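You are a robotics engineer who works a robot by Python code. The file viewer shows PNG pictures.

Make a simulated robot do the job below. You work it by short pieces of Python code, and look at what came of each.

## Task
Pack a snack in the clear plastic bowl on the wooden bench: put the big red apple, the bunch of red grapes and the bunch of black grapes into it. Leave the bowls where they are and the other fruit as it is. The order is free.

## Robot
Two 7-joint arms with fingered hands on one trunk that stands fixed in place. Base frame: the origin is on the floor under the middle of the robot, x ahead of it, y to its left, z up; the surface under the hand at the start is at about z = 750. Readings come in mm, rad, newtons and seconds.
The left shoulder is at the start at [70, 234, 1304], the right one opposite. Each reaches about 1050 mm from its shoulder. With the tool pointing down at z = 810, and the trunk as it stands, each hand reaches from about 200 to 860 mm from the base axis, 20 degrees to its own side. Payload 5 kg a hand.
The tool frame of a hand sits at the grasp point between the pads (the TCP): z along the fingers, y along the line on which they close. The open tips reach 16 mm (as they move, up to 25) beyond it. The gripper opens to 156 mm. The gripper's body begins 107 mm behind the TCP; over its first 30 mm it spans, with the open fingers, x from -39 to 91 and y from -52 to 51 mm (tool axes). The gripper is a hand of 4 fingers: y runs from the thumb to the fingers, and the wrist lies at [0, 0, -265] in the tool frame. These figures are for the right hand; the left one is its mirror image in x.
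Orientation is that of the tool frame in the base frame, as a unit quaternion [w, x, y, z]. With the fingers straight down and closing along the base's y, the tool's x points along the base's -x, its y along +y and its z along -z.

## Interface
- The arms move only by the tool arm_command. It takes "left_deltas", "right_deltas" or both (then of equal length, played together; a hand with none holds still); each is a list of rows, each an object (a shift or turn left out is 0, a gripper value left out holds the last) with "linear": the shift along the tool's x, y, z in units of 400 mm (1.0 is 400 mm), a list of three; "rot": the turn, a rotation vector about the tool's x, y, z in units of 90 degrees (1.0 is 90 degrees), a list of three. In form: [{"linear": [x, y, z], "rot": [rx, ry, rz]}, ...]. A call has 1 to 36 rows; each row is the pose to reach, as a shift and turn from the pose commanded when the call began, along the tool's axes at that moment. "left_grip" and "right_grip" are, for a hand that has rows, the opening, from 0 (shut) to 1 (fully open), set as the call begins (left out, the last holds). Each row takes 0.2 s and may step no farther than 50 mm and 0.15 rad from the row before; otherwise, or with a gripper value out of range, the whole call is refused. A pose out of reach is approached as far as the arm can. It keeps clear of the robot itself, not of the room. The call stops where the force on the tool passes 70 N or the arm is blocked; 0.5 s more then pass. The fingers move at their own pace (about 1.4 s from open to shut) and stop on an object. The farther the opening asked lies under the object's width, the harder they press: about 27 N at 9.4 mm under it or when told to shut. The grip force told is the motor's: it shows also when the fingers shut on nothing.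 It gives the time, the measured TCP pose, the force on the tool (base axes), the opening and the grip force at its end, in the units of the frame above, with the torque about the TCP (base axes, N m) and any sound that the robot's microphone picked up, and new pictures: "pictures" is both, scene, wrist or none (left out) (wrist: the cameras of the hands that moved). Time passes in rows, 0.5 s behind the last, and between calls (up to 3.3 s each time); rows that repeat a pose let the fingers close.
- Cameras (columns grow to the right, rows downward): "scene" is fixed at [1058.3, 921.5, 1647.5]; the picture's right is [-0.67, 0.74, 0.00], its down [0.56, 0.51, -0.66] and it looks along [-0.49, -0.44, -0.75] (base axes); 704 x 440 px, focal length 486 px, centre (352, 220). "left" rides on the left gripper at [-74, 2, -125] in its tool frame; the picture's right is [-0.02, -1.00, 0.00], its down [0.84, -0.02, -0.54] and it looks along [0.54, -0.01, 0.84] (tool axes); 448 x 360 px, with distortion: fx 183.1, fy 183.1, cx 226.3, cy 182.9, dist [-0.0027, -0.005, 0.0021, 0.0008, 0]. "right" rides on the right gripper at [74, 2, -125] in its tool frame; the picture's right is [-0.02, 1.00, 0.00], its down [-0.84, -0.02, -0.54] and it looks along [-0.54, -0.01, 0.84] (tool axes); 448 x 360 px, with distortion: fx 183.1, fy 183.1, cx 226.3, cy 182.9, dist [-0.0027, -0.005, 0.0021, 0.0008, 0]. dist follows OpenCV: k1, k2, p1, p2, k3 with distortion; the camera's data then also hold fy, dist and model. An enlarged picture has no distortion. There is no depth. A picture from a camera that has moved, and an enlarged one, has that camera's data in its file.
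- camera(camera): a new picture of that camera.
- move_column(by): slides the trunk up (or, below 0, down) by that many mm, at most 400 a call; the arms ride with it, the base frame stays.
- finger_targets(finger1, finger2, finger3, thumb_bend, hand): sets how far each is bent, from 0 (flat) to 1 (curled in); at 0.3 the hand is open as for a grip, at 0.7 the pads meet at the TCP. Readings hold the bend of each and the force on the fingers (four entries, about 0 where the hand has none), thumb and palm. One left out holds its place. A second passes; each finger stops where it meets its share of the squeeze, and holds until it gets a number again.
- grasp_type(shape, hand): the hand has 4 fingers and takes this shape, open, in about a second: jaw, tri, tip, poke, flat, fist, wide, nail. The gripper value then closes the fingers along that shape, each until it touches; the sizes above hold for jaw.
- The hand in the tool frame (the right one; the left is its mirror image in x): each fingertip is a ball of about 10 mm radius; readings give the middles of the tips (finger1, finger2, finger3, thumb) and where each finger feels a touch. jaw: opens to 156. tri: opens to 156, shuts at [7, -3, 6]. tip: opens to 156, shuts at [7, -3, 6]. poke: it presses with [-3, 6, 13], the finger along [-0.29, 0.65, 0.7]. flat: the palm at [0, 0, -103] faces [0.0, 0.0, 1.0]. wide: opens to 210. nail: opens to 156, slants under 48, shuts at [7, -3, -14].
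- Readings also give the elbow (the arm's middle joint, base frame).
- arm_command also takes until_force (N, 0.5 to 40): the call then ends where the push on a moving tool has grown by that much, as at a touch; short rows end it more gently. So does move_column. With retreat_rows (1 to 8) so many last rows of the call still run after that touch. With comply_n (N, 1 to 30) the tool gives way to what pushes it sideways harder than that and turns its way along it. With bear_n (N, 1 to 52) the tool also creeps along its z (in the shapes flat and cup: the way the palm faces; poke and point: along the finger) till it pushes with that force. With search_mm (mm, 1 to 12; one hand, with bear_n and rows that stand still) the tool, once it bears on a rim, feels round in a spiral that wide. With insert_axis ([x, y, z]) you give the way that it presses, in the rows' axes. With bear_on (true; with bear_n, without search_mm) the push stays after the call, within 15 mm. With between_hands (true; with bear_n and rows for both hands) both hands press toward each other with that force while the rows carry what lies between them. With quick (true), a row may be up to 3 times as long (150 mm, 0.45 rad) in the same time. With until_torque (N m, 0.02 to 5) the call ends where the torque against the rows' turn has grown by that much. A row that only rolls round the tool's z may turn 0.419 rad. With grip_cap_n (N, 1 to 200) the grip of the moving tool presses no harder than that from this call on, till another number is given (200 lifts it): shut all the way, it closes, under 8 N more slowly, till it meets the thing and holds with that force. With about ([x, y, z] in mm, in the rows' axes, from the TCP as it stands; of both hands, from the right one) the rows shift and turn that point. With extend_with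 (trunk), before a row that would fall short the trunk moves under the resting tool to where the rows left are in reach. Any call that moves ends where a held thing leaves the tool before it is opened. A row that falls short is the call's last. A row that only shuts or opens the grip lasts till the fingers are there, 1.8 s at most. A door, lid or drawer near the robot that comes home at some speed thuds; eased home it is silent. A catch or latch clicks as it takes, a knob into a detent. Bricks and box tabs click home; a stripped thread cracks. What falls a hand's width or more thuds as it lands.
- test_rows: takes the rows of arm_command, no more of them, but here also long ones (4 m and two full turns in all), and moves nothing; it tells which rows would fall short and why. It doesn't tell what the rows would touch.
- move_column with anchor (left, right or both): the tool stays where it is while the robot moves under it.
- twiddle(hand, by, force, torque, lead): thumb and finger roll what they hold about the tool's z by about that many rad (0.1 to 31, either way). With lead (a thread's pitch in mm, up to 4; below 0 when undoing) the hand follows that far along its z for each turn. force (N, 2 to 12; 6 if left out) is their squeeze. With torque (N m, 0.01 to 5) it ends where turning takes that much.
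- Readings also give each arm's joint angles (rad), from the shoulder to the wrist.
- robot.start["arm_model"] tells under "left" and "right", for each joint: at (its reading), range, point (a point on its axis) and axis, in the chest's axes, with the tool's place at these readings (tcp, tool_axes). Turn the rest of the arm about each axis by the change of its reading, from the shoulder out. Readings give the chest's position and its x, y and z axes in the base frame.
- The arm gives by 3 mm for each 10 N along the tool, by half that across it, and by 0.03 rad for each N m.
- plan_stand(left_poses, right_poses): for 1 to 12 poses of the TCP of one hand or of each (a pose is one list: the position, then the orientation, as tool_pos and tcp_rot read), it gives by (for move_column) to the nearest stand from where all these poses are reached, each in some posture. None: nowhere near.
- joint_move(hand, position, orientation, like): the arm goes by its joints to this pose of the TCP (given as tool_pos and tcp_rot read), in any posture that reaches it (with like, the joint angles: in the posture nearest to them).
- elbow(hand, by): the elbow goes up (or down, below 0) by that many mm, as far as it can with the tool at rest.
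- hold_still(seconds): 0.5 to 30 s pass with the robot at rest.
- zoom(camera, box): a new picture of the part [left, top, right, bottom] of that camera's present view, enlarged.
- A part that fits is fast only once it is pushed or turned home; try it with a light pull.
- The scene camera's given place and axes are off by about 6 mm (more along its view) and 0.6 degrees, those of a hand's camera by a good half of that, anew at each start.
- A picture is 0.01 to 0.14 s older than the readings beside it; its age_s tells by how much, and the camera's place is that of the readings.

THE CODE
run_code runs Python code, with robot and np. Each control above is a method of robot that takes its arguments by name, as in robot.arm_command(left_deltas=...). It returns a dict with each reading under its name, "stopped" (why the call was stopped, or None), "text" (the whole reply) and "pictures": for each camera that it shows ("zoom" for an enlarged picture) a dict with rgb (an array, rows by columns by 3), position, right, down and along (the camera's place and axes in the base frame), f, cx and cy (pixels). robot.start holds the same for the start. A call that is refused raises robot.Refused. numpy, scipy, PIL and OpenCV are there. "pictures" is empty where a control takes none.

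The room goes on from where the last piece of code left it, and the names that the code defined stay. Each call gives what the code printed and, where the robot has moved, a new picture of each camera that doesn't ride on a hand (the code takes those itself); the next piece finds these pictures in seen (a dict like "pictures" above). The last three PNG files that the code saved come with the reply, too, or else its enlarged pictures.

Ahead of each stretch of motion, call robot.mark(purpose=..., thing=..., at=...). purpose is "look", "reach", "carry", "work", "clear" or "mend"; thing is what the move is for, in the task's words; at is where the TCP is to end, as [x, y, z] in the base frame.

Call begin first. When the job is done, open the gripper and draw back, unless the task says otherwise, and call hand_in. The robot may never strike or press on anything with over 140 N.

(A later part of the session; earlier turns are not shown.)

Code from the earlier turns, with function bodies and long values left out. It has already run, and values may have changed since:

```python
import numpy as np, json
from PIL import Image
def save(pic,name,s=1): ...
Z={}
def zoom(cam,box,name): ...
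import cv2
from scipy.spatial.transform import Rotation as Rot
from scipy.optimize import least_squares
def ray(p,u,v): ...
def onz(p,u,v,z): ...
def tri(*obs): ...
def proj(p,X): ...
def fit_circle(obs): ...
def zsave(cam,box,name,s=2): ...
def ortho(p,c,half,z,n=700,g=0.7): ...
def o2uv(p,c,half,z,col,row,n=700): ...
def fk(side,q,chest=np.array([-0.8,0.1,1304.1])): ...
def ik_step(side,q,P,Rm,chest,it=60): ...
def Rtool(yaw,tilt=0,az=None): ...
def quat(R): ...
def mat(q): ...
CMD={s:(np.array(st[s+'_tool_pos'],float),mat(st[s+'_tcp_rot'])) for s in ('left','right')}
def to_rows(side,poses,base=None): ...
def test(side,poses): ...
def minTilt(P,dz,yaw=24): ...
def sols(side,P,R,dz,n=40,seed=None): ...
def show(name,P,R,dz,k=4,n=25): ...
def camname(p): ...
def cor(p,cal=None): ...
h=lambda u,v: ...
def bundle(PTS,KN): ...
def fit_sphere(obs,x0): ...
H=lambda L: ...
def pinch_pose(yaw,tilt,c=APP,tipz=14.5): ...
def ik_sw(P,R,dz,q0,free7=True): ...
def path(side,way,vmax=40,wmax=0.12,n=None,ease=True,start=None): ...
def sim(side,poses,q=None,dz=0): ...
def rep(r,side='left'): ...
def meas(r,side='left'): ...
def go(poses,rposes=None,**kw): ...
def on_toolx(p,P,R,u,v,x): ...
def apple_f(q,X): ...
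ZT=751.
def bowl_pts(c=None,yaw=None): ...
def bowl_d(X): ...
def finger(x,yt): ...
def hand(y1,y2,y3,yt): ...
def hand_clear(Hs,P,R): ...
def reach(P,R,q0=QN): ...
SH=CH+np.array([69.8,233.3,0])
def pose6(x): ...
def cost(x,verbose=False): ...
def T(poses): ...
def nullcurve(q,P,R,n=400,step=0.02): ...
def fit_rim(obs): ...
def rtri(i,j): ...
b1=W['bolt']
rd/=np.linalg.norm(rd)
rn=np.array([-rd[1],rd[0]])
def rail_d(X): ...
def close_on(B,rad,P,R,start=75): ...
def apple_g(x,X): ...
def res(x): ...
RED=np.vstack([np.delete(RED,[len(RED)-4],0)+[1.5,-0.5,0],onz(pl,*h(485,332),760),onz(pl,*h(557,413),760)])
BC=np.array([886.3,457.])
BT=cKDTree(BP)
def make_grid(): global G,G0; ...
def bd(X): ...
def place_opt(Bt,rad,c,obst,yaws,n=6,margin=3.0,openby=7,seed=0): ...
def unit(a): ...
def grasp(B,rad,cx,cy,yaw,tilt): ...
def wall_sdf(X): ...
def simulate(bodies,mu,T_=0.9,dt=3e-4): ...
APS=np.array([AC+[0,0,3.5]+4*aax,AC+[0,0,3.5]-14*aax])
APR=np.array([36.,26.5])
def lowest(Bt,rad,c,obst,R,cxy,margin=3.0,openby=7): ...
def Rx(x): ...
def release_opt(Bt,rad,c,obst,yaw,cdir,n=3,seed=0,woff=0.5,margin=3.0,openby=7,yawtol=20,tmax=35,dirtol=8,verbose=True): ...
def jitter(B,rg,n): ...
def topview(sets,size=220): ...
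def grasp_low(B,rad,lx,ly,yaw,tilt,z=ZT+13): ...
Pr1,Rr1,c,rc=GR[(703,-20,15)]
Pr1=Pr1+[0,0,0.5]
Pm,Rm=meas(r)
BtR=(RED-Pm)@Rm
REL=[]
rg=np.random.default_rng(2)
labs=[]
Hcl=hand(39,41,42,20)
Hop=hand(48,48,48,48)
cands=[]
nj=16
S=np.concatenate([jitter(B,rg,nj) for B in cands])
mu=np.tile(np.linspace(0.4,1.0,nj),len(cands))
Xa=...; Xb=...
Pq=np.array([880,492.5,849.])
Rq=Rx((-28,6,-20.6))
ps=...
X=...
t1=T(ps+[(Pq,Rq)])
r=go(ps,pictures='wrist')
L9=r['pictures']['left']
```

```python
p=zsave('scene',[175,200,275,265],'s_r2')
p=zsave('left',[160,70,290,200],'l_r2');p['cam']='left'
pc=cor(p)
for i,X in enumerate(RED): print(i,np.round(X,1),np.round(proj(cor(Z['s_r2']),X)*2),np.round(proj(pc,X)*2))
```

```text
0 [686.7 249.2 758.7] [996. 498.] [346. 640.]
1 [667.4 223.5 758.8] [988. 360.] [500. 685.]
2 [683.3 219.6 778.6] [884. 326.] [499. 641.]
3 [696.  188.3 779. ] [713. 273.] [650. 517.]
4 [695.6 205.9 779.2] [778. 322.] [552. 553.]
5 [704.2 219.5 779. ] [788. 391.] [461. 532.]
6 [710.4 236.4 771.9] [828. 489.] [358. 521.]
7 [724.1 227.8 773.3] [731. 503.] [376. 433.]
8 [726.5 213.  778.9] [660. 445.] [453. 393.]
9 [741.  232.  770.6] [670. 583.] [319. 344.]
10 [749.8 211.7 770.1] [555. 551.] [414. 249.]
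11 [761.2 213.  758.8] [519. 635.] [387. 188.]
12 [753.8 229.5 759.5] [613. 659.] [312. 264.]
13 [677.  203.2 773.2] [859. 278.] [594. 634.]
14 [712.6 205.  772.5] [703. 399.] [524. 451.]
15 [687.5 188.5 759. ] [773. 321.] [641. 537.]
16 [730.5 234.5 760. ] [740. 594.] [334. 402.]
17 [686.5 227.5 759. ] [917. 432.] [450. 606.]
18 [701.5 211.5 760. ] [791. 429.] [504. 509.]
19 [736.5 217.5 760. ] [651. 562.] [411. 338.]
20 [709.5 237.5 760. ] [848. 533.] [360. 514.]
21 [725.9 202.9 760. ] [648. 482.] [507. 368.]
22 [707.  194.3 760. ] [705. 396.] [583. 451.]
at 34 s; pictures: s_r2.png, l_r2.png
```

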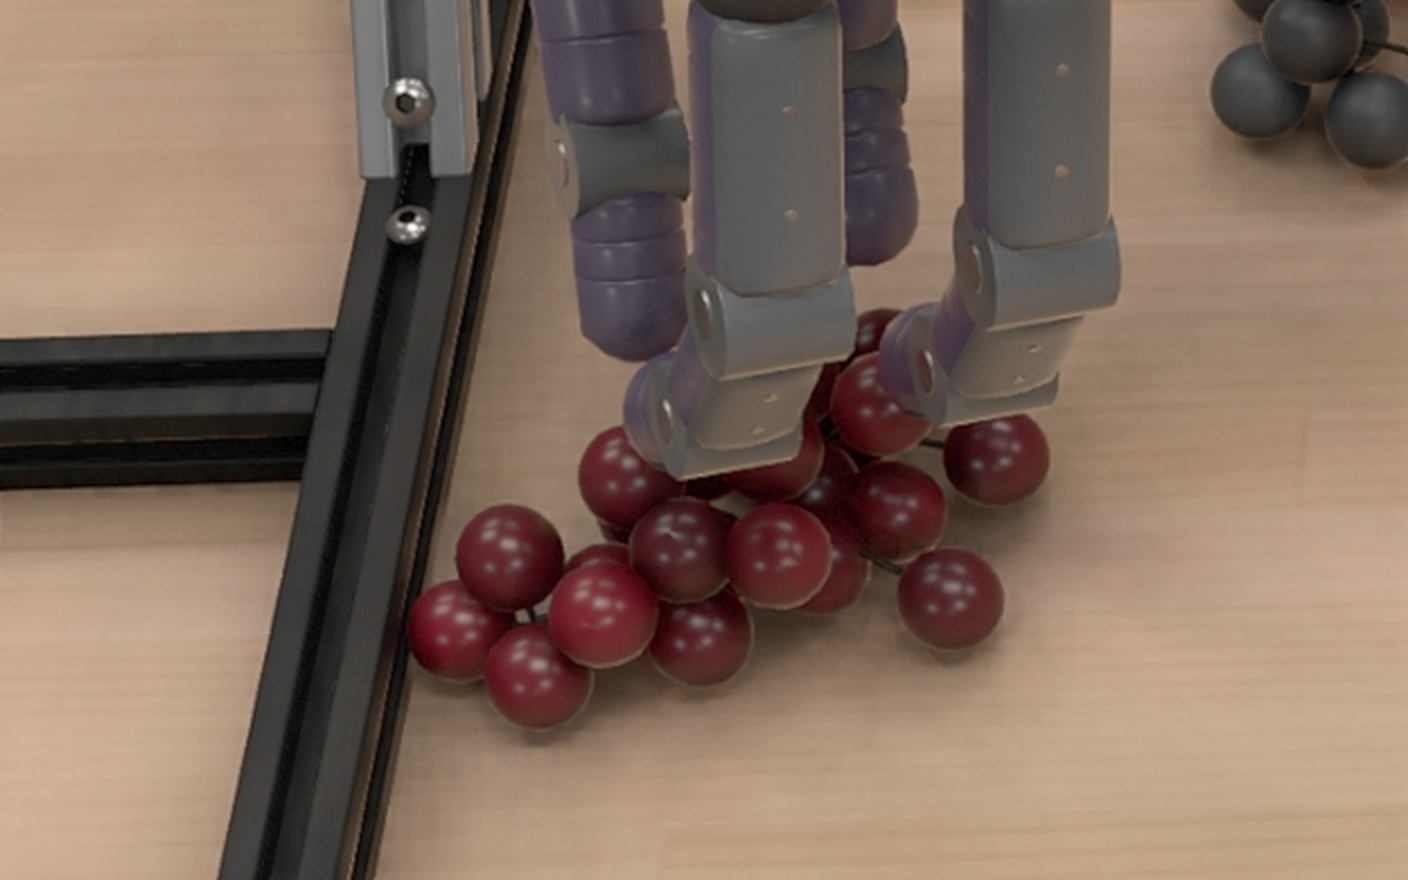

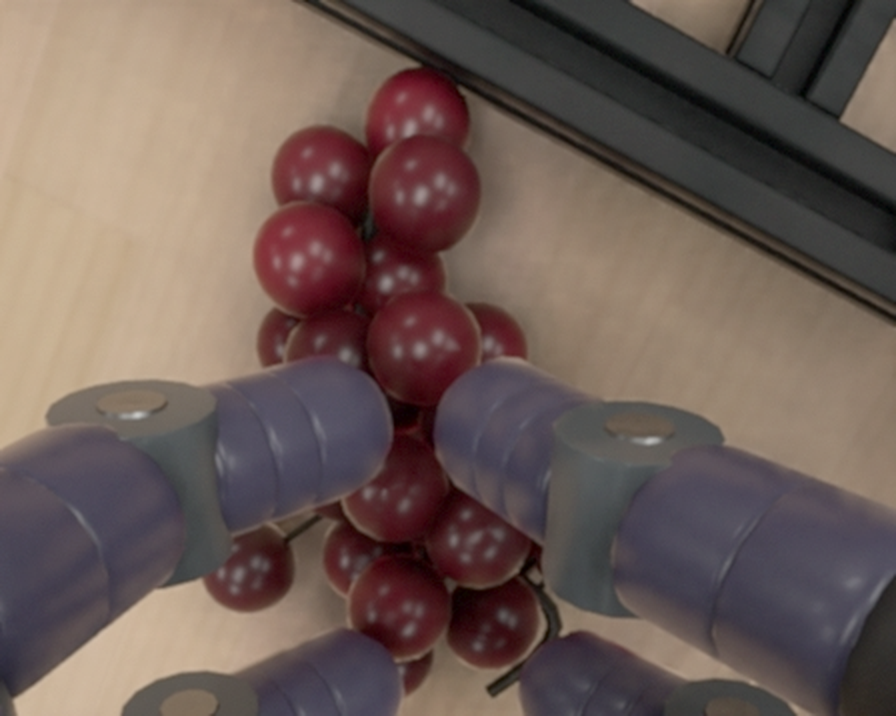

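```python
cs={0:(950,598),1:(996,457),2:(882,404),6:(778,555),7:(683,549),8:(630,478),9:(603,613),10:(510,557),11:(459,631),12:(539,676),16:(701,636),17:(895,511)}
cl={0:(249,566),2:(400,607),4:(479,535),5:(396,487),8:(424,348),9:(310,259),10:(425,193),11:(417,120),12:(322,177),13:(493,622)}
ps_,pl_=cor(Z['s_r2']),cor(Z['l_r2']);c0=RED.mean(0)
def tf(x,B,c0): return c0+x[:3]+(B-c0)@Rot.from_rotvec(x[3:]).as_matrix().T
def res(x):
    B=tf(x,RED,c0);o=[]
    for p,cc in ((ps_,cs),(pl_,cl)):
        for i,uv in cc.items(): o+=list((proj(p,B[i])-h(*uv))/p['f']*np.linalg.norm(B[i]-p['position']))
    return o
s=least_squares(res,np.zeros(6),loss='soft_l1');print(s.x[:3],np.degrees(s.x[3:]),np.round(s.fun,1))
RED2=tf(s.x,RED,c0);print(np.round(RED2).astype(int).tolist())
def plan_view(B,rad,c,P=None,R=None,cf=None,k=5,n=700):
    im=np.full((n,n,3),235,np.uint8);f=lambda X:(int(n/2-(X[1]-c[1])*k),int(n/2-(X[0]-c[0])*k))
    for sgn in (-11,11): cv2.line(im,f(b1[:2]+sgn*rn-300*rd),f(b1[:2]+sgn*rn+300*rd),(0,0,0),2)
    for i in np.argsort(B[:,2]):
        v=int(np.clip(90+(B[i,2]-758)*7,0,255));cv2.circle(im,f(B[i]),int(rad*k),(v,40,60),-1 if B[i,2]<765 else 2);cv2.putText(im,'%d:%d'%(i,B[i,2]),(f(B[i])[0]-25,f(B[i])[1]+(12 if B[i,2]<765 else -5)),0,0.45,(255,255,255) if B[i,2]<765 else (0,120,0),1)
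    if P is not None:
        for (x,sg),y in zip(((-22,1),(22,1),(22,-1),(-22,-1)),cf): cv2.circle(im,f(P+R@np.array([x,sg*y,6.5])),int(9*k),(30,30,220),2)
    return im
Image.fromarray(plan_view(RED2,9,RED2.mean(0))).save('pv.png')
```

```text
[9.96 6.02 0.71] [  0.23  -0.39 -16.38] [-0.2  0.2 -0.2 -0.1 -0.  -0.  -0.3  0.1 -0.5  0.  -0.2 -0.4 -1.   0.4 -0.8  0.2 -0.1  0.  -1.   0.1 -4.8  0.6  1.   0.5  0.4  0.3  0.4  0.1 -0.2
  0.1 -0.2  0.4  0.2  0.2 -0.9  0.3  0.1  0.5 -0.3  1.8 -0.3  0.9  0.6  0.9]
[[707, 261, 759], [681, 242, 759], [695, 234, 779], [698, 200, 779], [703, 217, 780], [715, 228, 780], [726, 242, 773], [737, 230, 774], [735, 215, 780], [754, 229, 772], [757, 207, 771], [768, 205, 760], [766, 223, 761], [684, 220, 774], [719, 211, 773], [690, 203, 759], [745, 235, 761], [701, 240, 760], [710, 221, 761], [746, 217, 761], [725, 243, 761], [731, 206, 761], [711, 203, 761]]
at 34 s; pictures: pv.png
```

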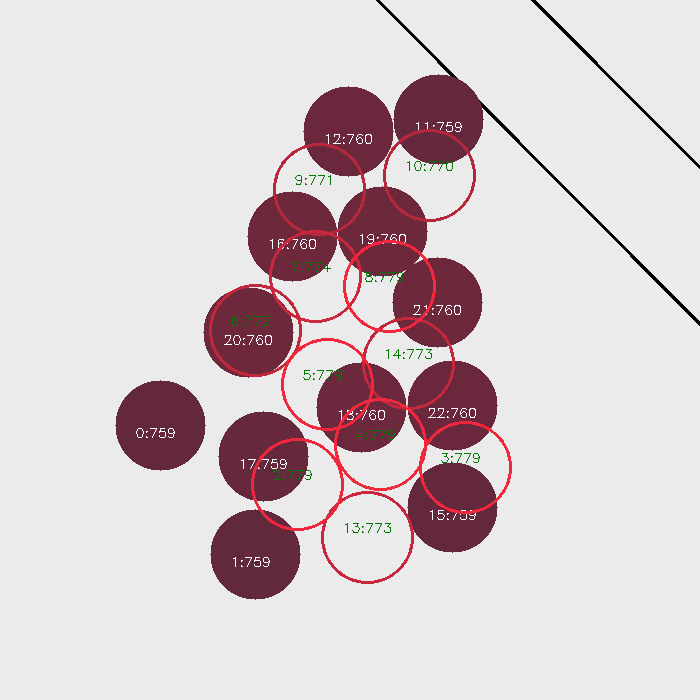

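```python
RED2[:,2]-=0.5
RED2[20]=onz(ps_,*h(822,566),760);RED2[16]=tri((ps_,*h(701,636)),(pl_,*h(302,345)))[0];RED2[21]=onz(pl_,*h(480,347),760);RED2[19]=onz(pl_,*h(396,283),760)
print(RED2[[20,16,21,19]])
STEM=np.array([onz(pl_,*h(u,v),764) for u,v in ((492,692),(520,672),(553,632),(545,597))]);print(STEM)
def contacts(B,rad,P,R):
    out=[];Bt=(B-P)@R;rad=np.broadcast_to(rad,len(B))
    for x,s in ((-22,1),(22,1),(22,-1),(-22,-1)):
        n=np.array([0,1,0.]);j=-1
        for yt in np.arange(60,9,-0.5):
            F=FT[s][int(yt*2)]+[x,0,0,0];D=F[:,None,:3]-Bt[None];d=np.linalg.norm(D,axis=2)-F[:,3:4]-rad
            if d.min()<0:
                i,j=np.unravel_index(d.argmin(),d.shape);n=D[i,j]/np.linalg.norm(D[i,j]);break
        out.append((yt,np.degrees(np.arcsin(n[0])),np.degrees(np.arcsin(-n[2])),j))
    return np.array(out)
def ftab(s):
    out={}
    for k in range(18,140):
        F=finger(0,s*k/2)[10:17].copy();F[-1,3]=9.3;F[-2,3]=9.8;out[k]=F
    return out
FT={1:ftab(1),-1:ftab(-1)}
BB=np.vstack([RED2,STEM]);BRR=np.r_[np.full(len(RED2),9.),np.full(len(STEM),2.)];rows=[]
for yaw in range(-45,11,5):
    R=Rtool(yaw)
    for cx in range(702,728,3):
        P=np.array([cx,222,767.7]);c=contacts(BB,BRR,P,R);P=P+R[:,1]*(c[:2,0].max()-c[2:,0].max())/2
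        cc=[contacts(BB,BRR,P+R[:,0]*d,R) for d in (-2,0,2)];w=max(c_[:,0].max() for c_ in cc)+4.5;Hs=hand(w,w,w,w);rc=(rail_d(P+Hs[:,:3]@R.T)-Hs[:,3]).min()
        sc=np.mean([np.abs(c_[:,1]).mean()+abs(c_[:,1].sum())/4+np.maximum(c_[:,2],-10).mean() for c_ in cc])+3*max(0,2-rc)
        rows.append((sc,yaw,P,cc[1],w,rc,((RED2.mean(0)-P)@R)[0]))
for sc,yaw,P,c,w,rc,cx in sorted(rows,key=lambda a:a[0])[:12]: print(round(sc),yaw,np.round(P,1),'y',c[:,0],'ax',np.round(c[:,1]),'el',np.round(c[:,2]),c[:,3].astype(int),'open',w,'rail',round(rc,1),'com',round(cx))
```

```text
[[717.15 239.74 760.  ]
 [741.28 236.54 760.  ]
 [730.99 206.37 760.  ]
 [746.13 216.82 760.  ]]
[[668.77 225.18 764.  ]
 [670.93 218.71 764.  ]
 [676.63 210.19 764.  ]
 [683.82 209.52 764.  ]]
20 -40 [710.5 228.5 767.7] y [43.5 40.5 43.5 37. ] ax [-11.  -5. -10. -16.] el [  4.   7. -15.   4.] [16  0 24 22] open 49.5 rail 24.1 com -12
20 -45 [712.6 226.6 767.7] y [45.5 37.  45.5 35. ] ax [ 17. -21. -10. -21.] el [-33.   7. -15.   4.] [ 9  0 24 22] open 50.5 rail 26.3 com -9
21 -40 [708.9 230.2 767.7] y [43.5 40.  44.  37.5] ax [-4.  2.  2. -9.] el [  4.   7. -15.   4.] [16  0 24 22] open 48.5 rail 26.3 com -14
22 0 [705.  223.  767.7] y [33.5 36.5 36.5 34. ] ax [-4. -6. 25. 13.] el [-37.   8.   7.   4.] [ 6  1 15 21] open 42.0 rail 2.4 com -16
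22 -20 [718.  224.8 767.7] y [36.5 48.  48.  30.5] ax [-13.  -3.  12. -11.] el [4. 7. 7. 4.] [16  0 15 21] open 52.5 rail 2.4 com -4
22 -30 [711.6 228.3 767.7] y [40.  44.  44.  37.5] ax [ -1.   4.   4. -34.] el [  4.   7. -14.   4.] [16  0 25 22] open 48.5 rail 14.5 com -11
22 -15 [715.4 227.3 767.7] y [33.5 47.5 47.5 34. ] ax [ 2. 16. 14. -5.] el [4. 7. 7. 4.] [16  0 15 21] open 52.5 rail 2.3 com -7
23 0 [708.  222.  767.7] y [34.  37.  37.  33.5] ax [-13. -16.  14.   3.] el [-37.   8.   7.   4.] [ 6  1 15 21] open 42.0 rail 1.1 com -13
23 -30 [709.4 229.6 767.7] y [40.  43.5 43.5 39. ] ax [  7.  13.  17. -24.] el [  4.   7. -14.   4.] [16  0 25 22] open 48.5 rail 16.8 com -14
23 -35 [709.6 228.6 767.7] y [42.5 43.  43.  37.5] ax [ -2.   3.  30. -20.] el [  4.   7. -15.   4.] [16  0 25 22] open 48.5 rail 20.2 com -13
23 -35 [708.  230.6 767.7] y [42. 42. 42. 39.] ax [  6.  11.  46. -12.] el [  4.   7. -15.   4.] [16  0 25 22] open 48.0 rail 22.6 com -15
24 -35 [711.2 226.5 767.7] y [43.  43.5 43.5 35.5] ax [-10.  -4.  16. -29.] el [  4.   7. -15.   4.] [16  0 25 22] open 48.5 rail 17.8 com -10
at 34 s; pictures: none, as the robot has not moved
```

```python
Rr2=Rtool(-2);Pr2=np.array([707.,223.,767.3])
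for d in (-2,0,2):
    c=contacts(BB,BRR,Pr2+[d,0,0],Rr2);print(c.T.round())
w=42.5;Hs=hand(w,w,w,w)
ps=path('left',[((705,223.5,806),Rtool(-8,5)),((707,223,792),Rr2)],vmax=8,wmax=0.1,ease=False)
ps+=[(Pr2+[0,0,z],Rr2) for z in (19,14,9,5,2,0,-1.5)]
for P,R in ps:
    X=P+Hs[:,:3]@R.T;print(np.round(P,1),'rail',round((rail_d(X)-Hs[:,3]).min(),1),'berries',round((np.linalg.norm(X[:,None]-BB[None],axis=2)-BRR-Hs[:,3:4]+0.5).min(),1))
ps+=[(Pr2,Rr2)]
t1=T(ps);print(t1);assert 'every' in t1
robot.mark(purpose='mend',thing='bunch of red grapes',at=Pr2.tolist())
r=go(ps,left_grip=(2*w-20)/156,until_force=3,retreat_rows=1,pictures='wrist');print(r.get('left_touch'))
L8=r['pictures']['left'];L8['cam']='left';save(L8,'left.png',2)
p=zsave('scene',[175,200,275,265],'s_r')
```

```text
[[ 34.  36.  37.  33.]
 [ -6.  -8.  27.  15.]
 [-39.   7.   6.   3.]
 [  6.   1.  15.  21.]]
[[ 33.  36.  38.  34.]
 [-12. -15.  20.   8.]
 [-39.   7.   6.   3.]
 [  6.   1.  15.  21.]]
[[ 32.  34.  38.  34.]
 [-19. -22.  13.   2.]
 [-39.   7.   6.   3.]
 [  6.   1.  15.  21.]]
[703.6 223.6 807.1] rail 31.5 berries 14.4
[704.2 223.6 806.7] rail 28.8 berries 13.6
[705.  223.5 806. ] rail 26.3 berries 12.8
[705.9 223.3 801.3] rail 20.8 berries 9.9
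[707. 223. 792.] rail 12.5 berries 5.7
[707.  223.  786.3] rail 9.7 berries 4.9
[707.  223.  781.3] rail 8.3 berries 4.3
[707.  223.  776.3] rail 6.1 berries 4.3
[707.  223.  772.3] rail 5.1 berries 3.0
[707.  223.  769.3] rail 3.4 berries 2.3
[707.  223.  767.3] rail 1.7 berries 2.0
[707.  223.  765.8] rail 0.4 berries 1.9
every row is in reach
stopped: None
  tool_pos [708.1, 221.4, 768.6]
  tcp_rot [0.0, 0.018, 1.0, -0.001]
  contact_force [0.0, 1.1, 1.4]
  wrist_torque [0.03, 0.06, 0.0]
  width 64.5
  grip_force 0.1
  bend [0.53, 0.53, 0.53, 0.54]
  finger forces [1.0, 0.2, 0.5, 0.0, 0.1, 0.0]
  fingertips [[-22.0, 42.0, 6.2], [21.5, 42.0, 5.3], [22.1, -41.5, 7.1], [-21.9, -42.4, 7.2]]
  joint angles [1.031, 0.637, -0.871, 1.239, -2.094, 1.737, -1.204]
  elbow [338.7, 423.5, 979.3]
  chest [0.3, -0.5, 1112.6] ["left joints allow a turn about the tool's z of: [1.745, -4.363]", 'trunk travel left (down, up): [-498.0, 442.0]']
[[-20.9, 42.8, 17.5], None, [23.8, -42.7, 18.3], None]
at 37 s; pictures: scene, left.png, s_r.png
```

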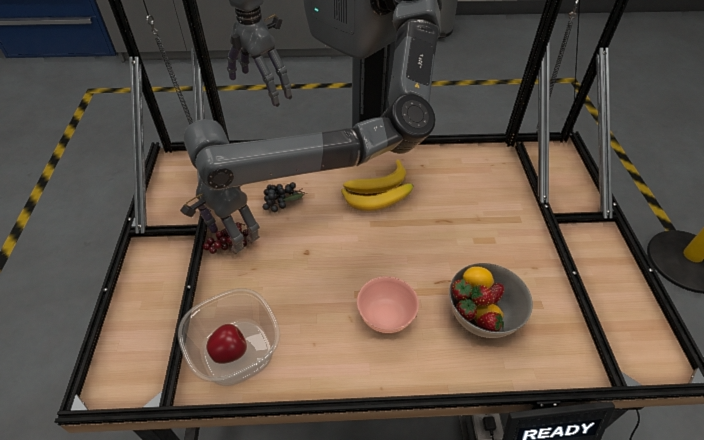

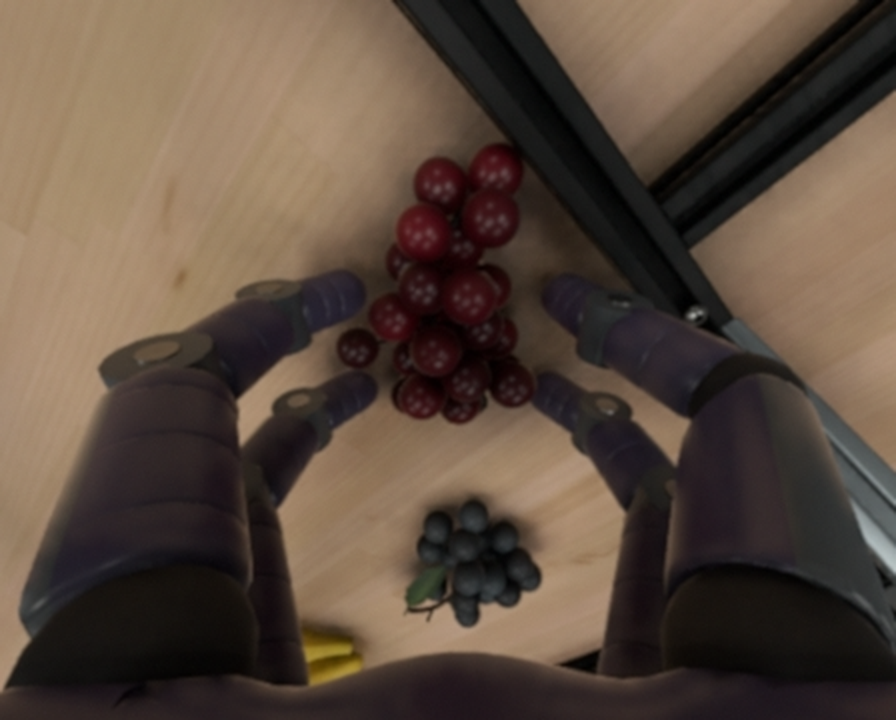

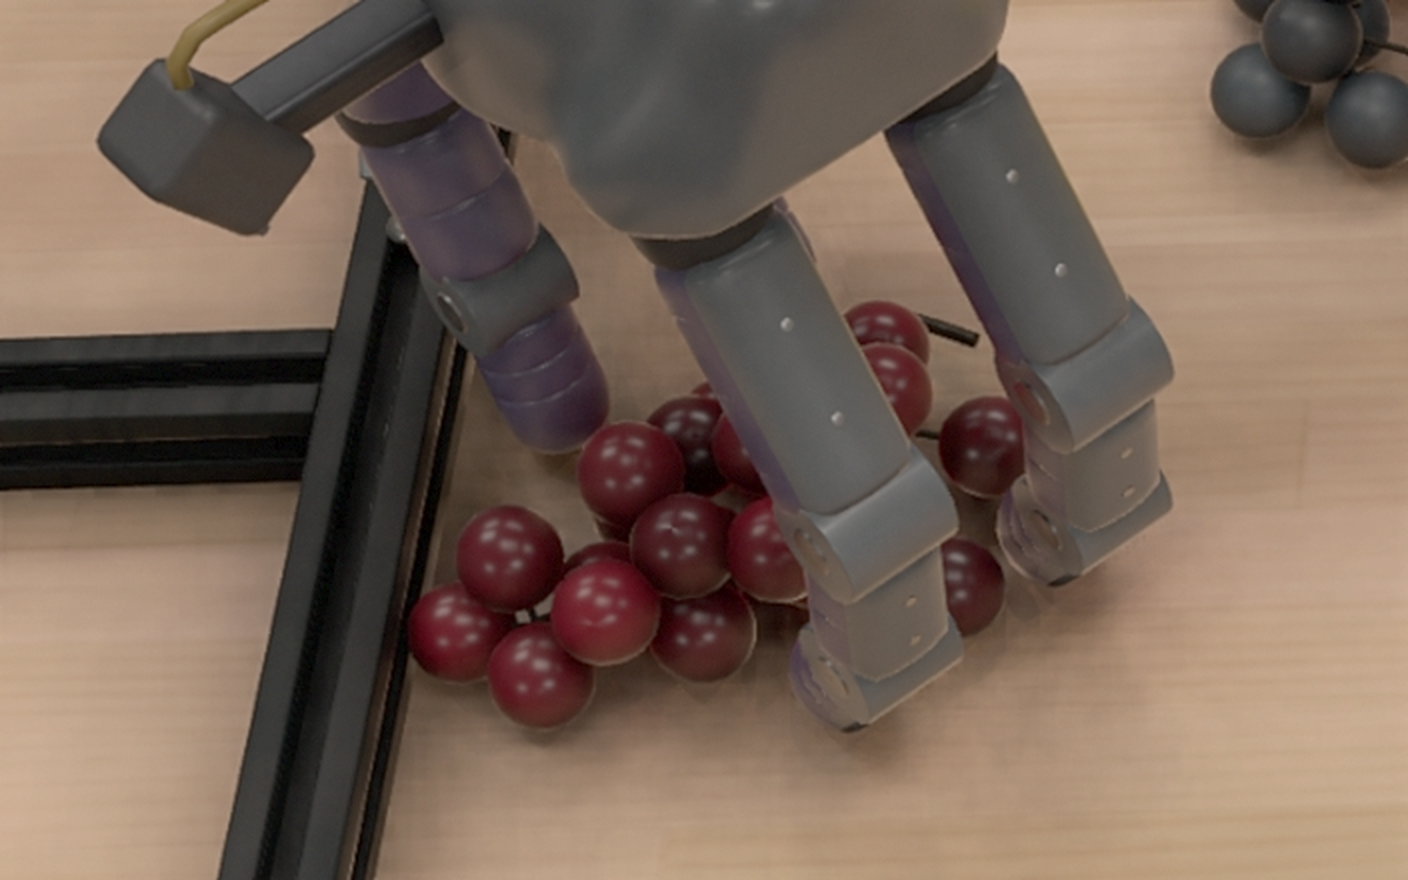

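```python
Pr2=np.array([707.,222.5,768.2])
robot.mark(purpose='mend',thing='bunch of red grapes',at=Pr2.tolist())
r=go([(Pr2,Rr2)]*5,left_grip=0.0,grip_cap_n=18,pictures='wrist');print(r.get('left_touch'))
L8=r['pictures']['left'];L8['cam']='left';save(L8,'left.png',2)
def normals(r):
    P,R=meas(r)
    for t,c in zip(r['left_fingertips'],r.get('left_touch') or []):
        if c is not None:
            d=R@(np.array(c)-t);print('  touch dir',np.round(d,1),'down angle',round(np.degrees(np.arcsin(-d[2]/np.linalg.norm(d)))))
normals(r)
```

```text
stopped: None
  tool_pos [707.0, 220.6, 769.7]
  tcp_rot [0.001, 0.019, 1.0, -0.002]
  contact_force [-0.7, 0.0, 1.4]
  wrist_torque [-0.08, 0.06, 0.01]
  width 40.4
  grip_force 17.9
  bend [0.61, 0.61, 0.61, 0.6]
  finger forces [13.4, 12.5, 15.1, 0.0, 16.0, 0.1]
  fingertips [[-21.8, 29.1, 5.7], [22.1, 28.7, 4.9], [22.5, -28.7, 5.2], [-22.6, -26.7, 6.5]]
  joint angles [1.033, 0.637, -0.871, 1.239, -2.093, 1.738, -1.204]
  elbow [337.3, 422.3, 980.0]
  chest [0.2, -0.4, 1112.6] ["left joints allow a turn about the tool's z of: [1.745, -4.363]", 'trunk travel left (down, up): [-498.0, 442.0]']
[[-22.5, 24.6, 3.1], [21.9, 21.4, 6.1], [18.2, -24.9, 5.7], [-19.7, -22.0, 7.2]]
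  touch dir [ 0.5 -4.5  2.6] down angle -30
  touch dir [-0.1 -7.3 -1.2] down angle 9
  touch dir [ 4.4  3.6 -0.5] down angle 5
  touch dir [-2.7  4.8 -0.7] down angle 7
at 38 s; pictures: scene, left.png
```

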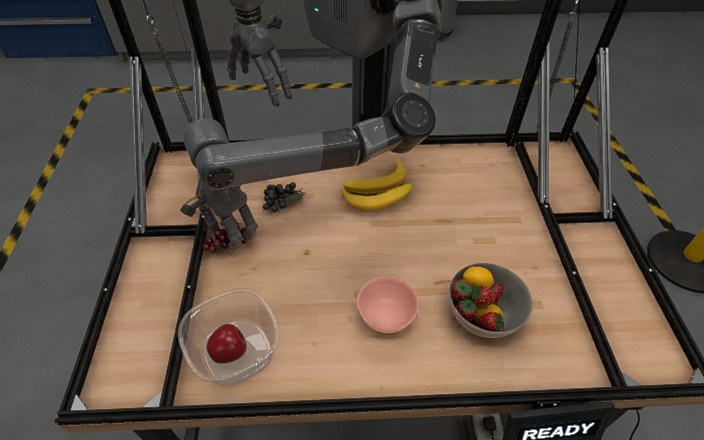

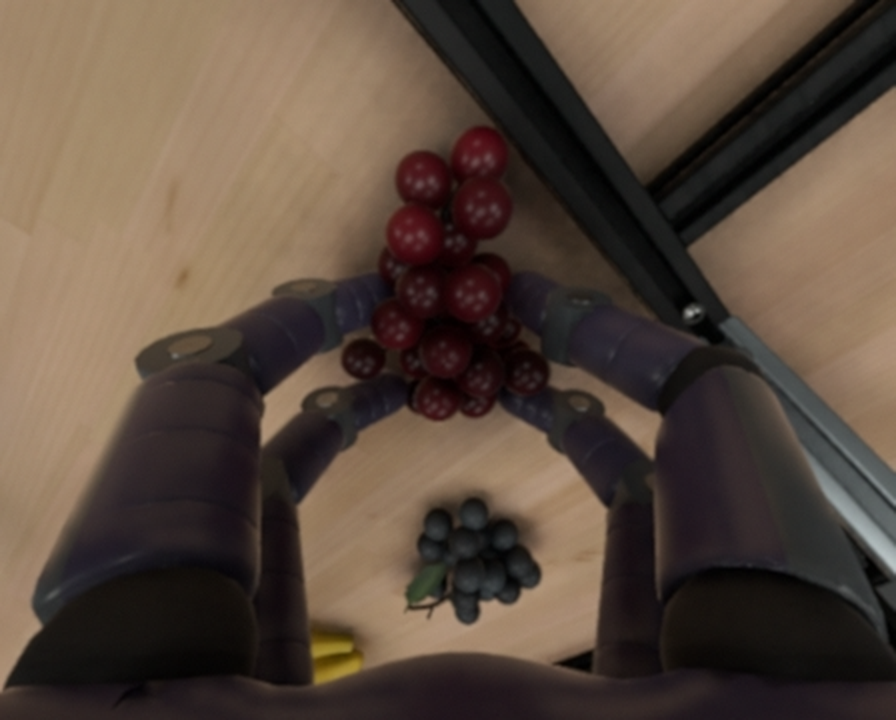

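```python
p=zsave('left',[160,55,290,220],'l_r3');p['cam']='left';pl_=cor(p)
zsave('scene',[175,200,275,265],'s_r3');ps_=cor(Z['s_r3'])
for i,X in enumerate(RED2): print(i,np.round(proj(ps_,X)*2),np.round(proj(pl_,X)*2),end=' | ')
```

```text
0 [949. 600.] [240. 507.] | 1 [995. 458.] [351. 611.] | 2 [882. 405.] [378. 614.] | 3 [743. 314.] [566. 595.] | 4 [784. 378.] [470. 577.] | 5 [767. 450.] [406. 519.] | 6 [776. 557.] [317. 443.] | 7 [680. 550.] [385. 383.] | 8 [629. 477.] [480. 406.] | 9 [598. 616.] [383. 264.] | 10 [506. 559.] [531. 240.] | 11 [459. 632.] [540. 145.] | 12 [533. 678.] [421. 166.] | 13 [885. 349.] [457. 639.] | 14 [695. 439.] [502. 476.] | 15 [810. 371.] [538. 570.] | 16 [697. 637.] [349. 328.] | 17 [901. 515.] [350. 533.] | 18 [783. 485.] [447. 489.] | 19 [603. 592.] [465. 296.] | 20 [822. 565.] [344. 458.] | 21 [637. 509.] [526. 382.] | 22 [717. 432.] [543. 484.] |
at 38 s; pictures: l_r3.png, s_r3.png
```

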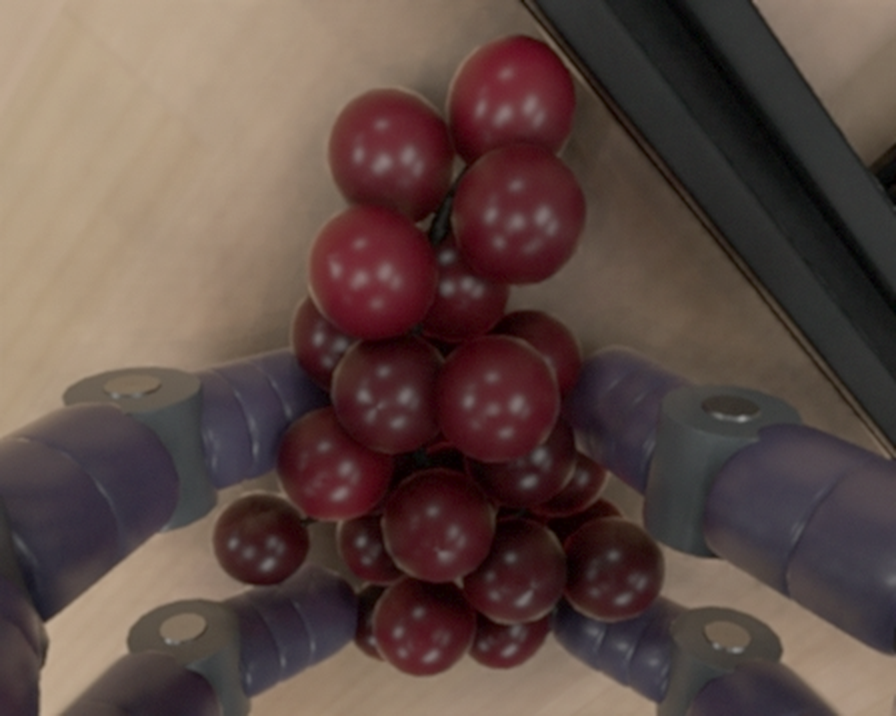

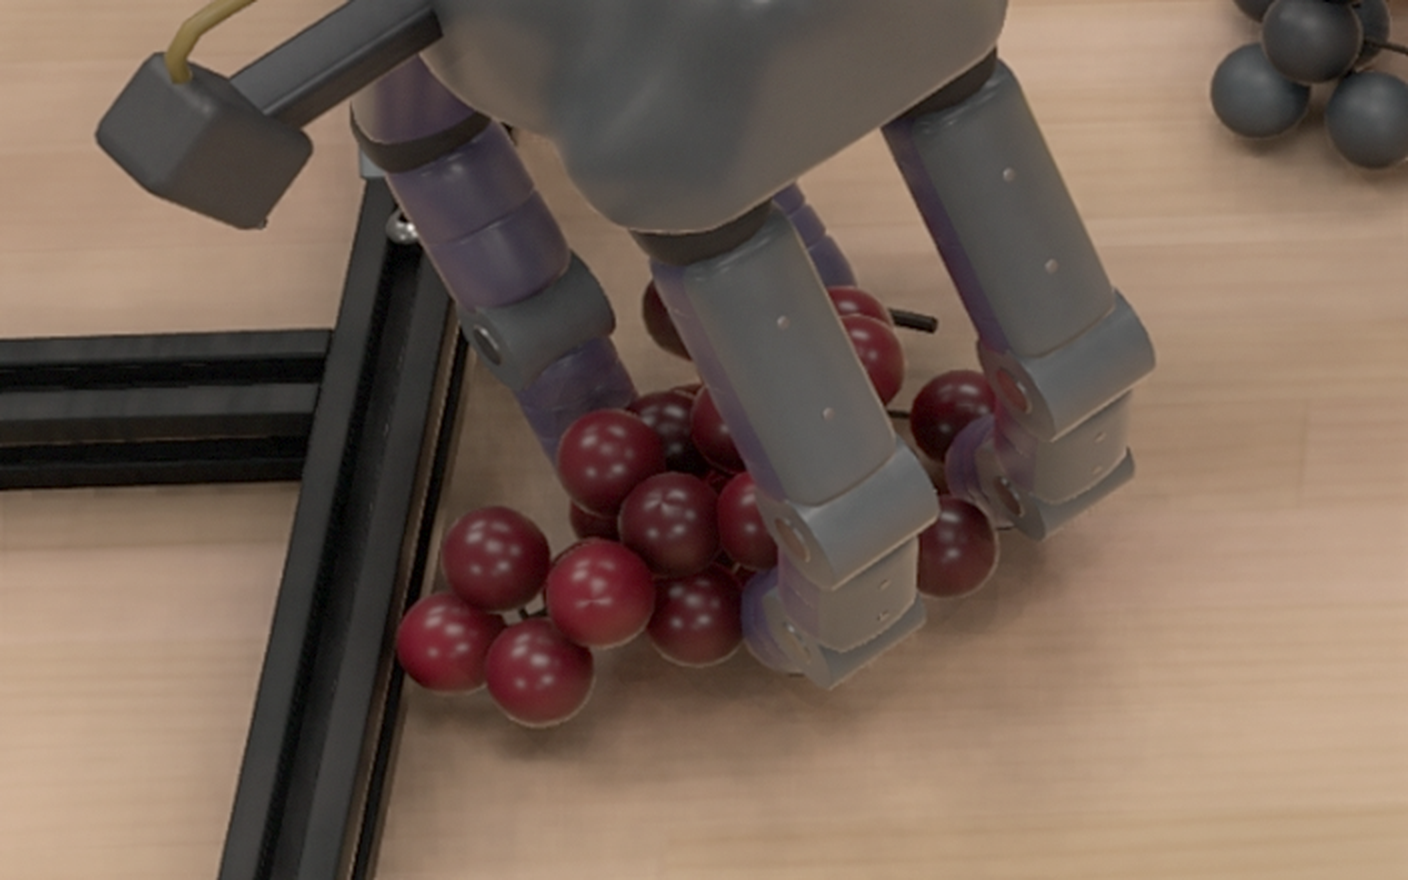

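```python
def fit_bunch(B0,obs):
    c0=B0.mean(0)
    def res(x):
        B=tf(x,B0,c0);o=[]
        for p,cc in obs:
            for i,uv in cc.items(): o+=list((proj(p,B[i])-h(*uv))/p['f']*np.linalg.norm(B[i]-p['position']))
        return o
    s=least_squares(res,np.zeros(6),loss='soft_l1');print(s.x[:3],np.degrees(s.x[3:]),np.abs(s.fun).max());return tf(s.x,B0,c0)
RED3=fit_bunch(RED2,[(ps_,{0:(946,546),1:(962,420),8:(612,461),7:(671,524),9:(600,592),10:(496,558),11:(448,642),12:(539,672),16:(695,615)}),
 (pl_,{0:(261,539),2:(424,627),3:(613,568),4:(514,572),5:(438,525),6:(333,463),7:(388,396),8:(498,398),9:(372,271),10:(518,213),11:(512,103),12:(391,154),14:(520,458)})])
Pm,Rm=meas(r);BtR=(RED3-Pm)@Rm;print(BtR.mean(0))
cR=np.array([29,29,29,27.]);ob=np.c_[APS,APR+0.5]
S=[];REL=[];nj=10;labs=[]
for yaw,cd,woff in [(-18,75,0),(-18,75,0.3),(-10,90,0),(10,100,0),(27,115,0),(27,115,0.3),(50,140,0.1),(-45,60,0.1),(162,80,0.1),(150,110,0.1),(190,110,0.1)]:
    print(yaw,cd,woff,end='');Pp,Rp=release_opt(BtR,9,cR,ob,yaw,cd,n=4,woff=woff,openby=13,dirtol=12,yawtol=15,tmax=40,margin=3.5,seed=5)
    REL.append((Pp,Rp));S.append(jitter(Pp+BtR@Rp.T,rg,nj));labs.append((yaw,cd,woff))
S=np.concatenate(S);mu=np.tile(np.linspace(0.3,0.8,nj),len(labs))
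```

```text
[ 1.92 -2.97  3.96] [ 5.86 -3.68  9.09] 1.8891755153494718
[-16.31   0.06  -1.33]
-18 75 0   [861.  466.9 835.5 -11.    0.6 -16. ] tilt 16 com [-10.   7.  90.] low 61 clr [ 3.5 14.   1.   0.5] wd 755
-18 75 0.3   [871.4 479.6 841.3  -3.8   6.5 -17.4] tilt 19 com [ 0. 21. 96.] low 65 clr [ 3.5 17.8  1.   0. ] wd 755
-10 90 0   [864.5 462.4 834.5 -11.2  -2.4 -17.5] tilt 18 com [-7.  2. 90.] low 59 clr [ 3.5 18.9  2.8  0.1] wd 755
10 100 0   [860.8 462.2 836.8   0.7   3.1 -14.8] tilt 15 com [-10.   5.  91.] low 62 clr [ 3.5 14.2  1.   0.1] wd 755
27 115 0   [869.5 453.8 837.5  12.    2.7 -16.3] tilt 17 com [-2.  0. 92.] low 62 clr [ 3.5 25.1  4.5  0.1] wd 755
27 115 0.3   [866.9 463.9 839.7  12.    4.4 -15.9] tilt 17 com [-5. 10. 95.] low 65 clr [ 3.5 20.   3.   0. ] wd 755
50 140 0.1   [878.8 430.4 836.   53.2   4.6 -16.6] tilt 17 com [  1. -14.  90.] low 60 clr [ 3.5 18.5  1.1  0. ] wd 755
-45 60 0.1   [870.6 468.  834.9 -30.   -7.6 -21.9] tilt 23 com [-3.  3. 91.] low 58 clr [ 3.5 27.1  4.2  0. ] wd 753
162 80 0.1   [890.5 466.3 841.3 173.3 -15.2 -29.7] tilt 33 com [-10.  10.  83.] low 42 clr [ 3.5 10.3  1.   0. ] wd 755
150 110 0.1   [878.  466.4 836.6 141.9 -13.5 -32.1] tilt 35 com [-19.  19.  78.] low 37 clr [3.5 1.5 2.  0. ] wd 732
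190 110 0.1   [884.7 465.9 839.9 175.  -10.4 -29.8] tilt 32 com [-16.  10.  82.] low 41 clr [ 5.3  4.2  1.1 -0. ] wd 740
at 38 s; pictures: none, as the robot has not moved
```

```python
Xa,Xb=simulate([dict(S=np.tile(APS,(len(S),1,1)),r=APR,m=0.1),dict(S=S,r=np.full(len(RED),9.),m=0.07)],mu,T_=0.8,dt=4e-4)
for i,f in enumerate(labs): print(f,np.round(Xb[i*nj:(i+1)*nj].mean(1)[:,2]-ZT).astype(int))
Image.fromarray(np.vstack([np.hstack([topview([(APS,APR,(240,120,60)),(S[i*nj],9,(220,30,60))],170) for i in range(len(labs))])]+[np.hstack([topview([(Xa[i*nj+j],APR,(240,120,60)),(Xb[i*nj+j],9,(220,30,60))],170) for i in range(len(labs))]) for j in (1,4,6,9)])).save('sim.png')
```

```text
(-18, 75, 0) [38 48 30 49 46 50 50 48 49 45]
(-18, 75, 0.3) [34 34 33 31 33 31 32 29 32 30]
(-10, 90, 0) [32 49 50 50 53 51 51 48 52 50]
(10, 100, 0) [34 47 33 49 32 50 49 45 36 50]
(27, 115, 0) [27 30 41 34 33 33 49 51 47 40]
(27, 115, 0.3) [33 33 33 33 33 33 31 33 32 31]
(50, 140, 0.1) [32 38 82 81 79 80 82 81 81 85]
(-45, 60, 0.1) [32 48 50 51 51 53 51 51 50 51]
(162, 80, 0.1) [32 32 32 56 55 57 55 58 47 58]
(150, 110, 0.1) [31 35 37 48 33 51 48 61 54 53]
(190, 110, 0.1) [32 33 32 56 55 56 56 60 52 57]
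at 38 s; pictures: sim.png
```

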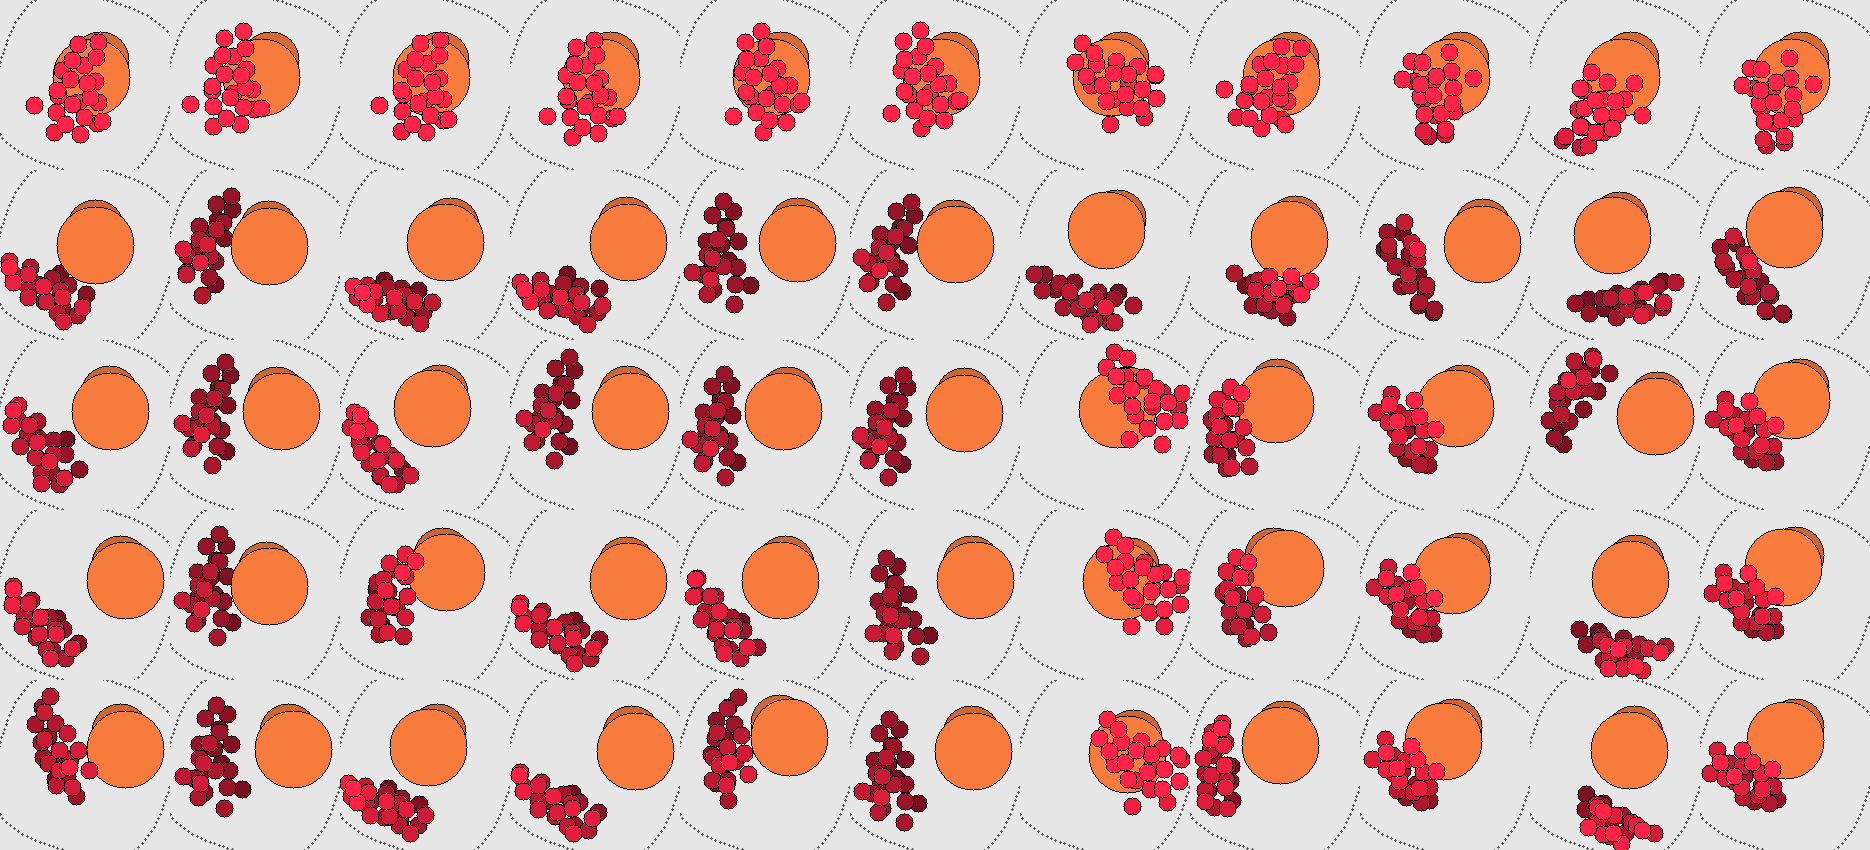

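```python
for nm,d in [('right 15',15*unit(-110)),('right 26',26*unit(-110)),('corner',np.r_[BC,0]+36*unit(-63)-np.r_[APS[0,:2],0])]:
    ob=np.c_[APS+d,APR+0.5];print(nm,np.round(APS[0]+d-np.r_[BC,ZT]))
    for yaw,cd,woff in [(-18,75,0),(-18,110,0),(20,110,0),(-45,100,0),(150,110,0)]:
        print(yaw,cd,woff,end='');Pp,Rp=release_opt(BtR,9,cR,ob,yaw,cd,n=4,woff=woff,openby=11,dirtol=15,yawtol=20,tmax=48,margin=3,seed=6)
```

```text
right 15 [  2. -20.  39.]
-18 75 0   [871.5 479.7 840.3  -8.2   4.5 -24.7] tilt 25 com [-1. 20. 97.] low 63 clr [ 3.  17.3  1.1  0.1] wd 728
-18 110 0   [857.3 470.5 838.  -15.   -1.3 -16.1] tilt 16 com [-14.   9.  93.] low 64 clr [ 3.  10.7  1.9  3.7] wd 755
20 110 0   [874.6 429.5 840.   38.9  -9.4 -19.8] tilt 22 com [  0. -17.  93.] low 64 clr [ 3.  18.2  1.2  0. ] wd 755
-45 100 0   [864.1 477.1 838.9 -25.   -0.2 -17.7] tilt 18 com [-9. 13. 94.] low 63 clr [ 3.  16.2  1.   3.7] wd 755
150 110 0   [876.2 461.8 834.1 141.7 -22.9 -30.9] tilt 39 com [-21.  13.  74.] low 29 clr [3.  3.9 1.1 0. ] wd 753
right 26 [ -2. -31.  39.]
-18 75 0   [867.8 505.7 842.1 -18.8  23.8 -14.2] tilt 28 com [-4. 43. 94.] low 60 clr [ 3.   0.5  1.  26.5] wd 755
-18 110 0   [873.2 506.8 841.5 -28.1  22.  -15.8] tilt 27 com [ 1. 41. 93.] low 60 clr [ 3.   0.5  1.  26.2] wd 755
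20 110 0   [868.5 475.7 838.5   1.3   4.5 -17.1] tilt 18 com [-3. 19. 94.] low 63 clr [ 3.  17.6  1.   1.3] wd 755
-45 100 0   [890.1 493.2 844.8 -64.3  29.3 -19.9] tilt 35 com [11. 22. 90.] low 58 clr [ 3.  15.2  1.   0. ] wd 748
150 110 0   [876.1 463.1 831.6 142.2 -19.1 -28.5] tilt 34 com [-21.  15.  73.] low 31 clr [3.  0.7 1.2 0. ] wd 753
corner [ 16. -32.  39.]
-18 75 0   [882.1 505.7 836.9 -36.4  26.9 -17.2] tilt 32 com [ 9. 39. 86.] low 55 clr [ 3.   0.6  1.  16.3] wd 755
-18 110 0   [876.3 498.5 836.6 -32.2  25.  -15.7] tilt 30 com [ 4. 32. 87.] low 55 clr [ 3.   7.1  1.  13.4] wd 755
20 110 0   [878.5 479.7 836.2   8.8   8.9 -18.4] tilt 20 com [ 7. 25. 92.] low 60 clr [ 3.  17.5  1.   4.6] wd 755
-45 100 0   [886.1 495.7 836.8 -48.1  25.5 -17.8] tilt 31 com [11. 26. 85.] low 56 clr [3.  8.1 1.  0. ] wd 755
150 110 0   [880.1 460.7 827.2 160.6 -12.5 -40.1] tilt 42 com [-19.   8.  66.] low 20 clr [3.  4.7 1.  0. ] wd 706
at 38 s; pictures: none, as the robot has not moved
```

```python
Pq=np.array([870.5,478.5,841.]);Rq=Rx((-4,6.5,-17.4));Hcl=hand(29,29,29,27);Hop=hand(42.5,42.5,42.5,42.5)
print(round(hand_clear(Hcl,Pq,Rq),1),round(hand_clear(Hop,Pq,Rq),1))
P_,R_=CMD['left']
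ps=[(P_+[-0.5*min(z,6)/3,0.5*min(z,6)/3,z],R_) for z in (3,9,18)]
ps+=path('left',[(P_+[0,6,50],R_),((760,320,878),Rx((-3,3,-9))),((838,445,893),Rx((-4,6,-16.5))),(Pq+[-2,-1,20],Rq)],vmax=30,start=ps[-1])
for P,R in ps:
    B=P+BtR@R.T;X=P+Hcl[:,:3]@R.T;print(np.round(P),'bowl',round(BT.query(B)[0].min()-9),round((BT.query(X)[0]-Hcl[:,3]).min()),'rail',round(rail_d(B).min()-9))
t1=T(ps+[(Pq,Rq)]);print(t1);assert 'every' in t1
robot.mark(purpose='carry',thing='bunch of red grapes',at=Pq.tolist())
r=go(ps,pictures='wrist');normals(r)
L9=r['pictures']['left'];L9['cam']='left';save(L9,'left.png',2)
p=zsave('scene',[150,270,310,400],'s_put')
```

```text
8.9 3.6
[706. 223. 771.] bowl 169 130 rail 2
[706. 224. 777.] bowl 167 130 rail 3
[706. 224. 786.] bowl 165 130 rail 6
[706. 224. 798.] bowl 161 130 rail 15
[707. 229. 819.] bowl 154 130 rail 36
[713. 242. 839.] bowl 139 120 rail 57
[726. 264. 855.] bowl 116 100 rail 77
[742. 291. 869.] bowl 92 81 rail 95
[758. 317. 877.] bowl 71 63 rail 108
[772. 340. 882.] bowl 56 48 rail 117
[787. 366. 886.] bowl 45 43 rail 125
[802. 392. 890.] bowl 39 38 rail 133
[818. 417. 892.] bowl 33 35 rail 139
[834. 439. 893.] bowl 37 33 rail 143
[849. 458. 886.] bowl 34 34 rail 139
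[863. 472. 869.] bowl 25 25 rail 126
[868. 478. 861.] bowl 24 21 rail 119
every row is in reach
stopped: None
  tool_pos [867.9, 475.0, 861.8]
  tcp_rot [0.147, 0.036, 0.986, 0.062]
  contact_force [-0.5, 0.6, -0.2]
  wrist_torque [0.04, -0.01, -0.02]
  width 38.3
  grip_force 18.0
  bend [0.61, 0.62, 0.62, 0.61]
  finger forces [18.7, 8.5, 9.3, 0.0, 17.5, 0.0]
  fingertips [[-22.1, 27.6, 4.8], [21.7, 24.9, 4.8], [22.3, -24.6, 4.9], [-22.3, -23.9, 5.1]]
  joint angles [1.353, 0.616, -0.831, 0.569, -2.25, 1.412, -1.81]
  elbow [368.6, 416.8, 1068.5]
  chest [-0.8, 0.7, 1113.7] ["left joints allow a turn about the tool's z of: [1.222, -4.887]", 'trunk travel left (down, up): [-498.0, 442.0]']
  touch dir [ 0.7 -5.9 -0.3] down angle 3
  touch dir [ 0.1 -3.5 -5. ] down angle 55
  touch dir [3.3 5.  0.7] down angle -6
  touch dir [-0.6  5.2 -0.1] down angle 1
at 42 s; pictures: scene, left.png, s_put.png
```

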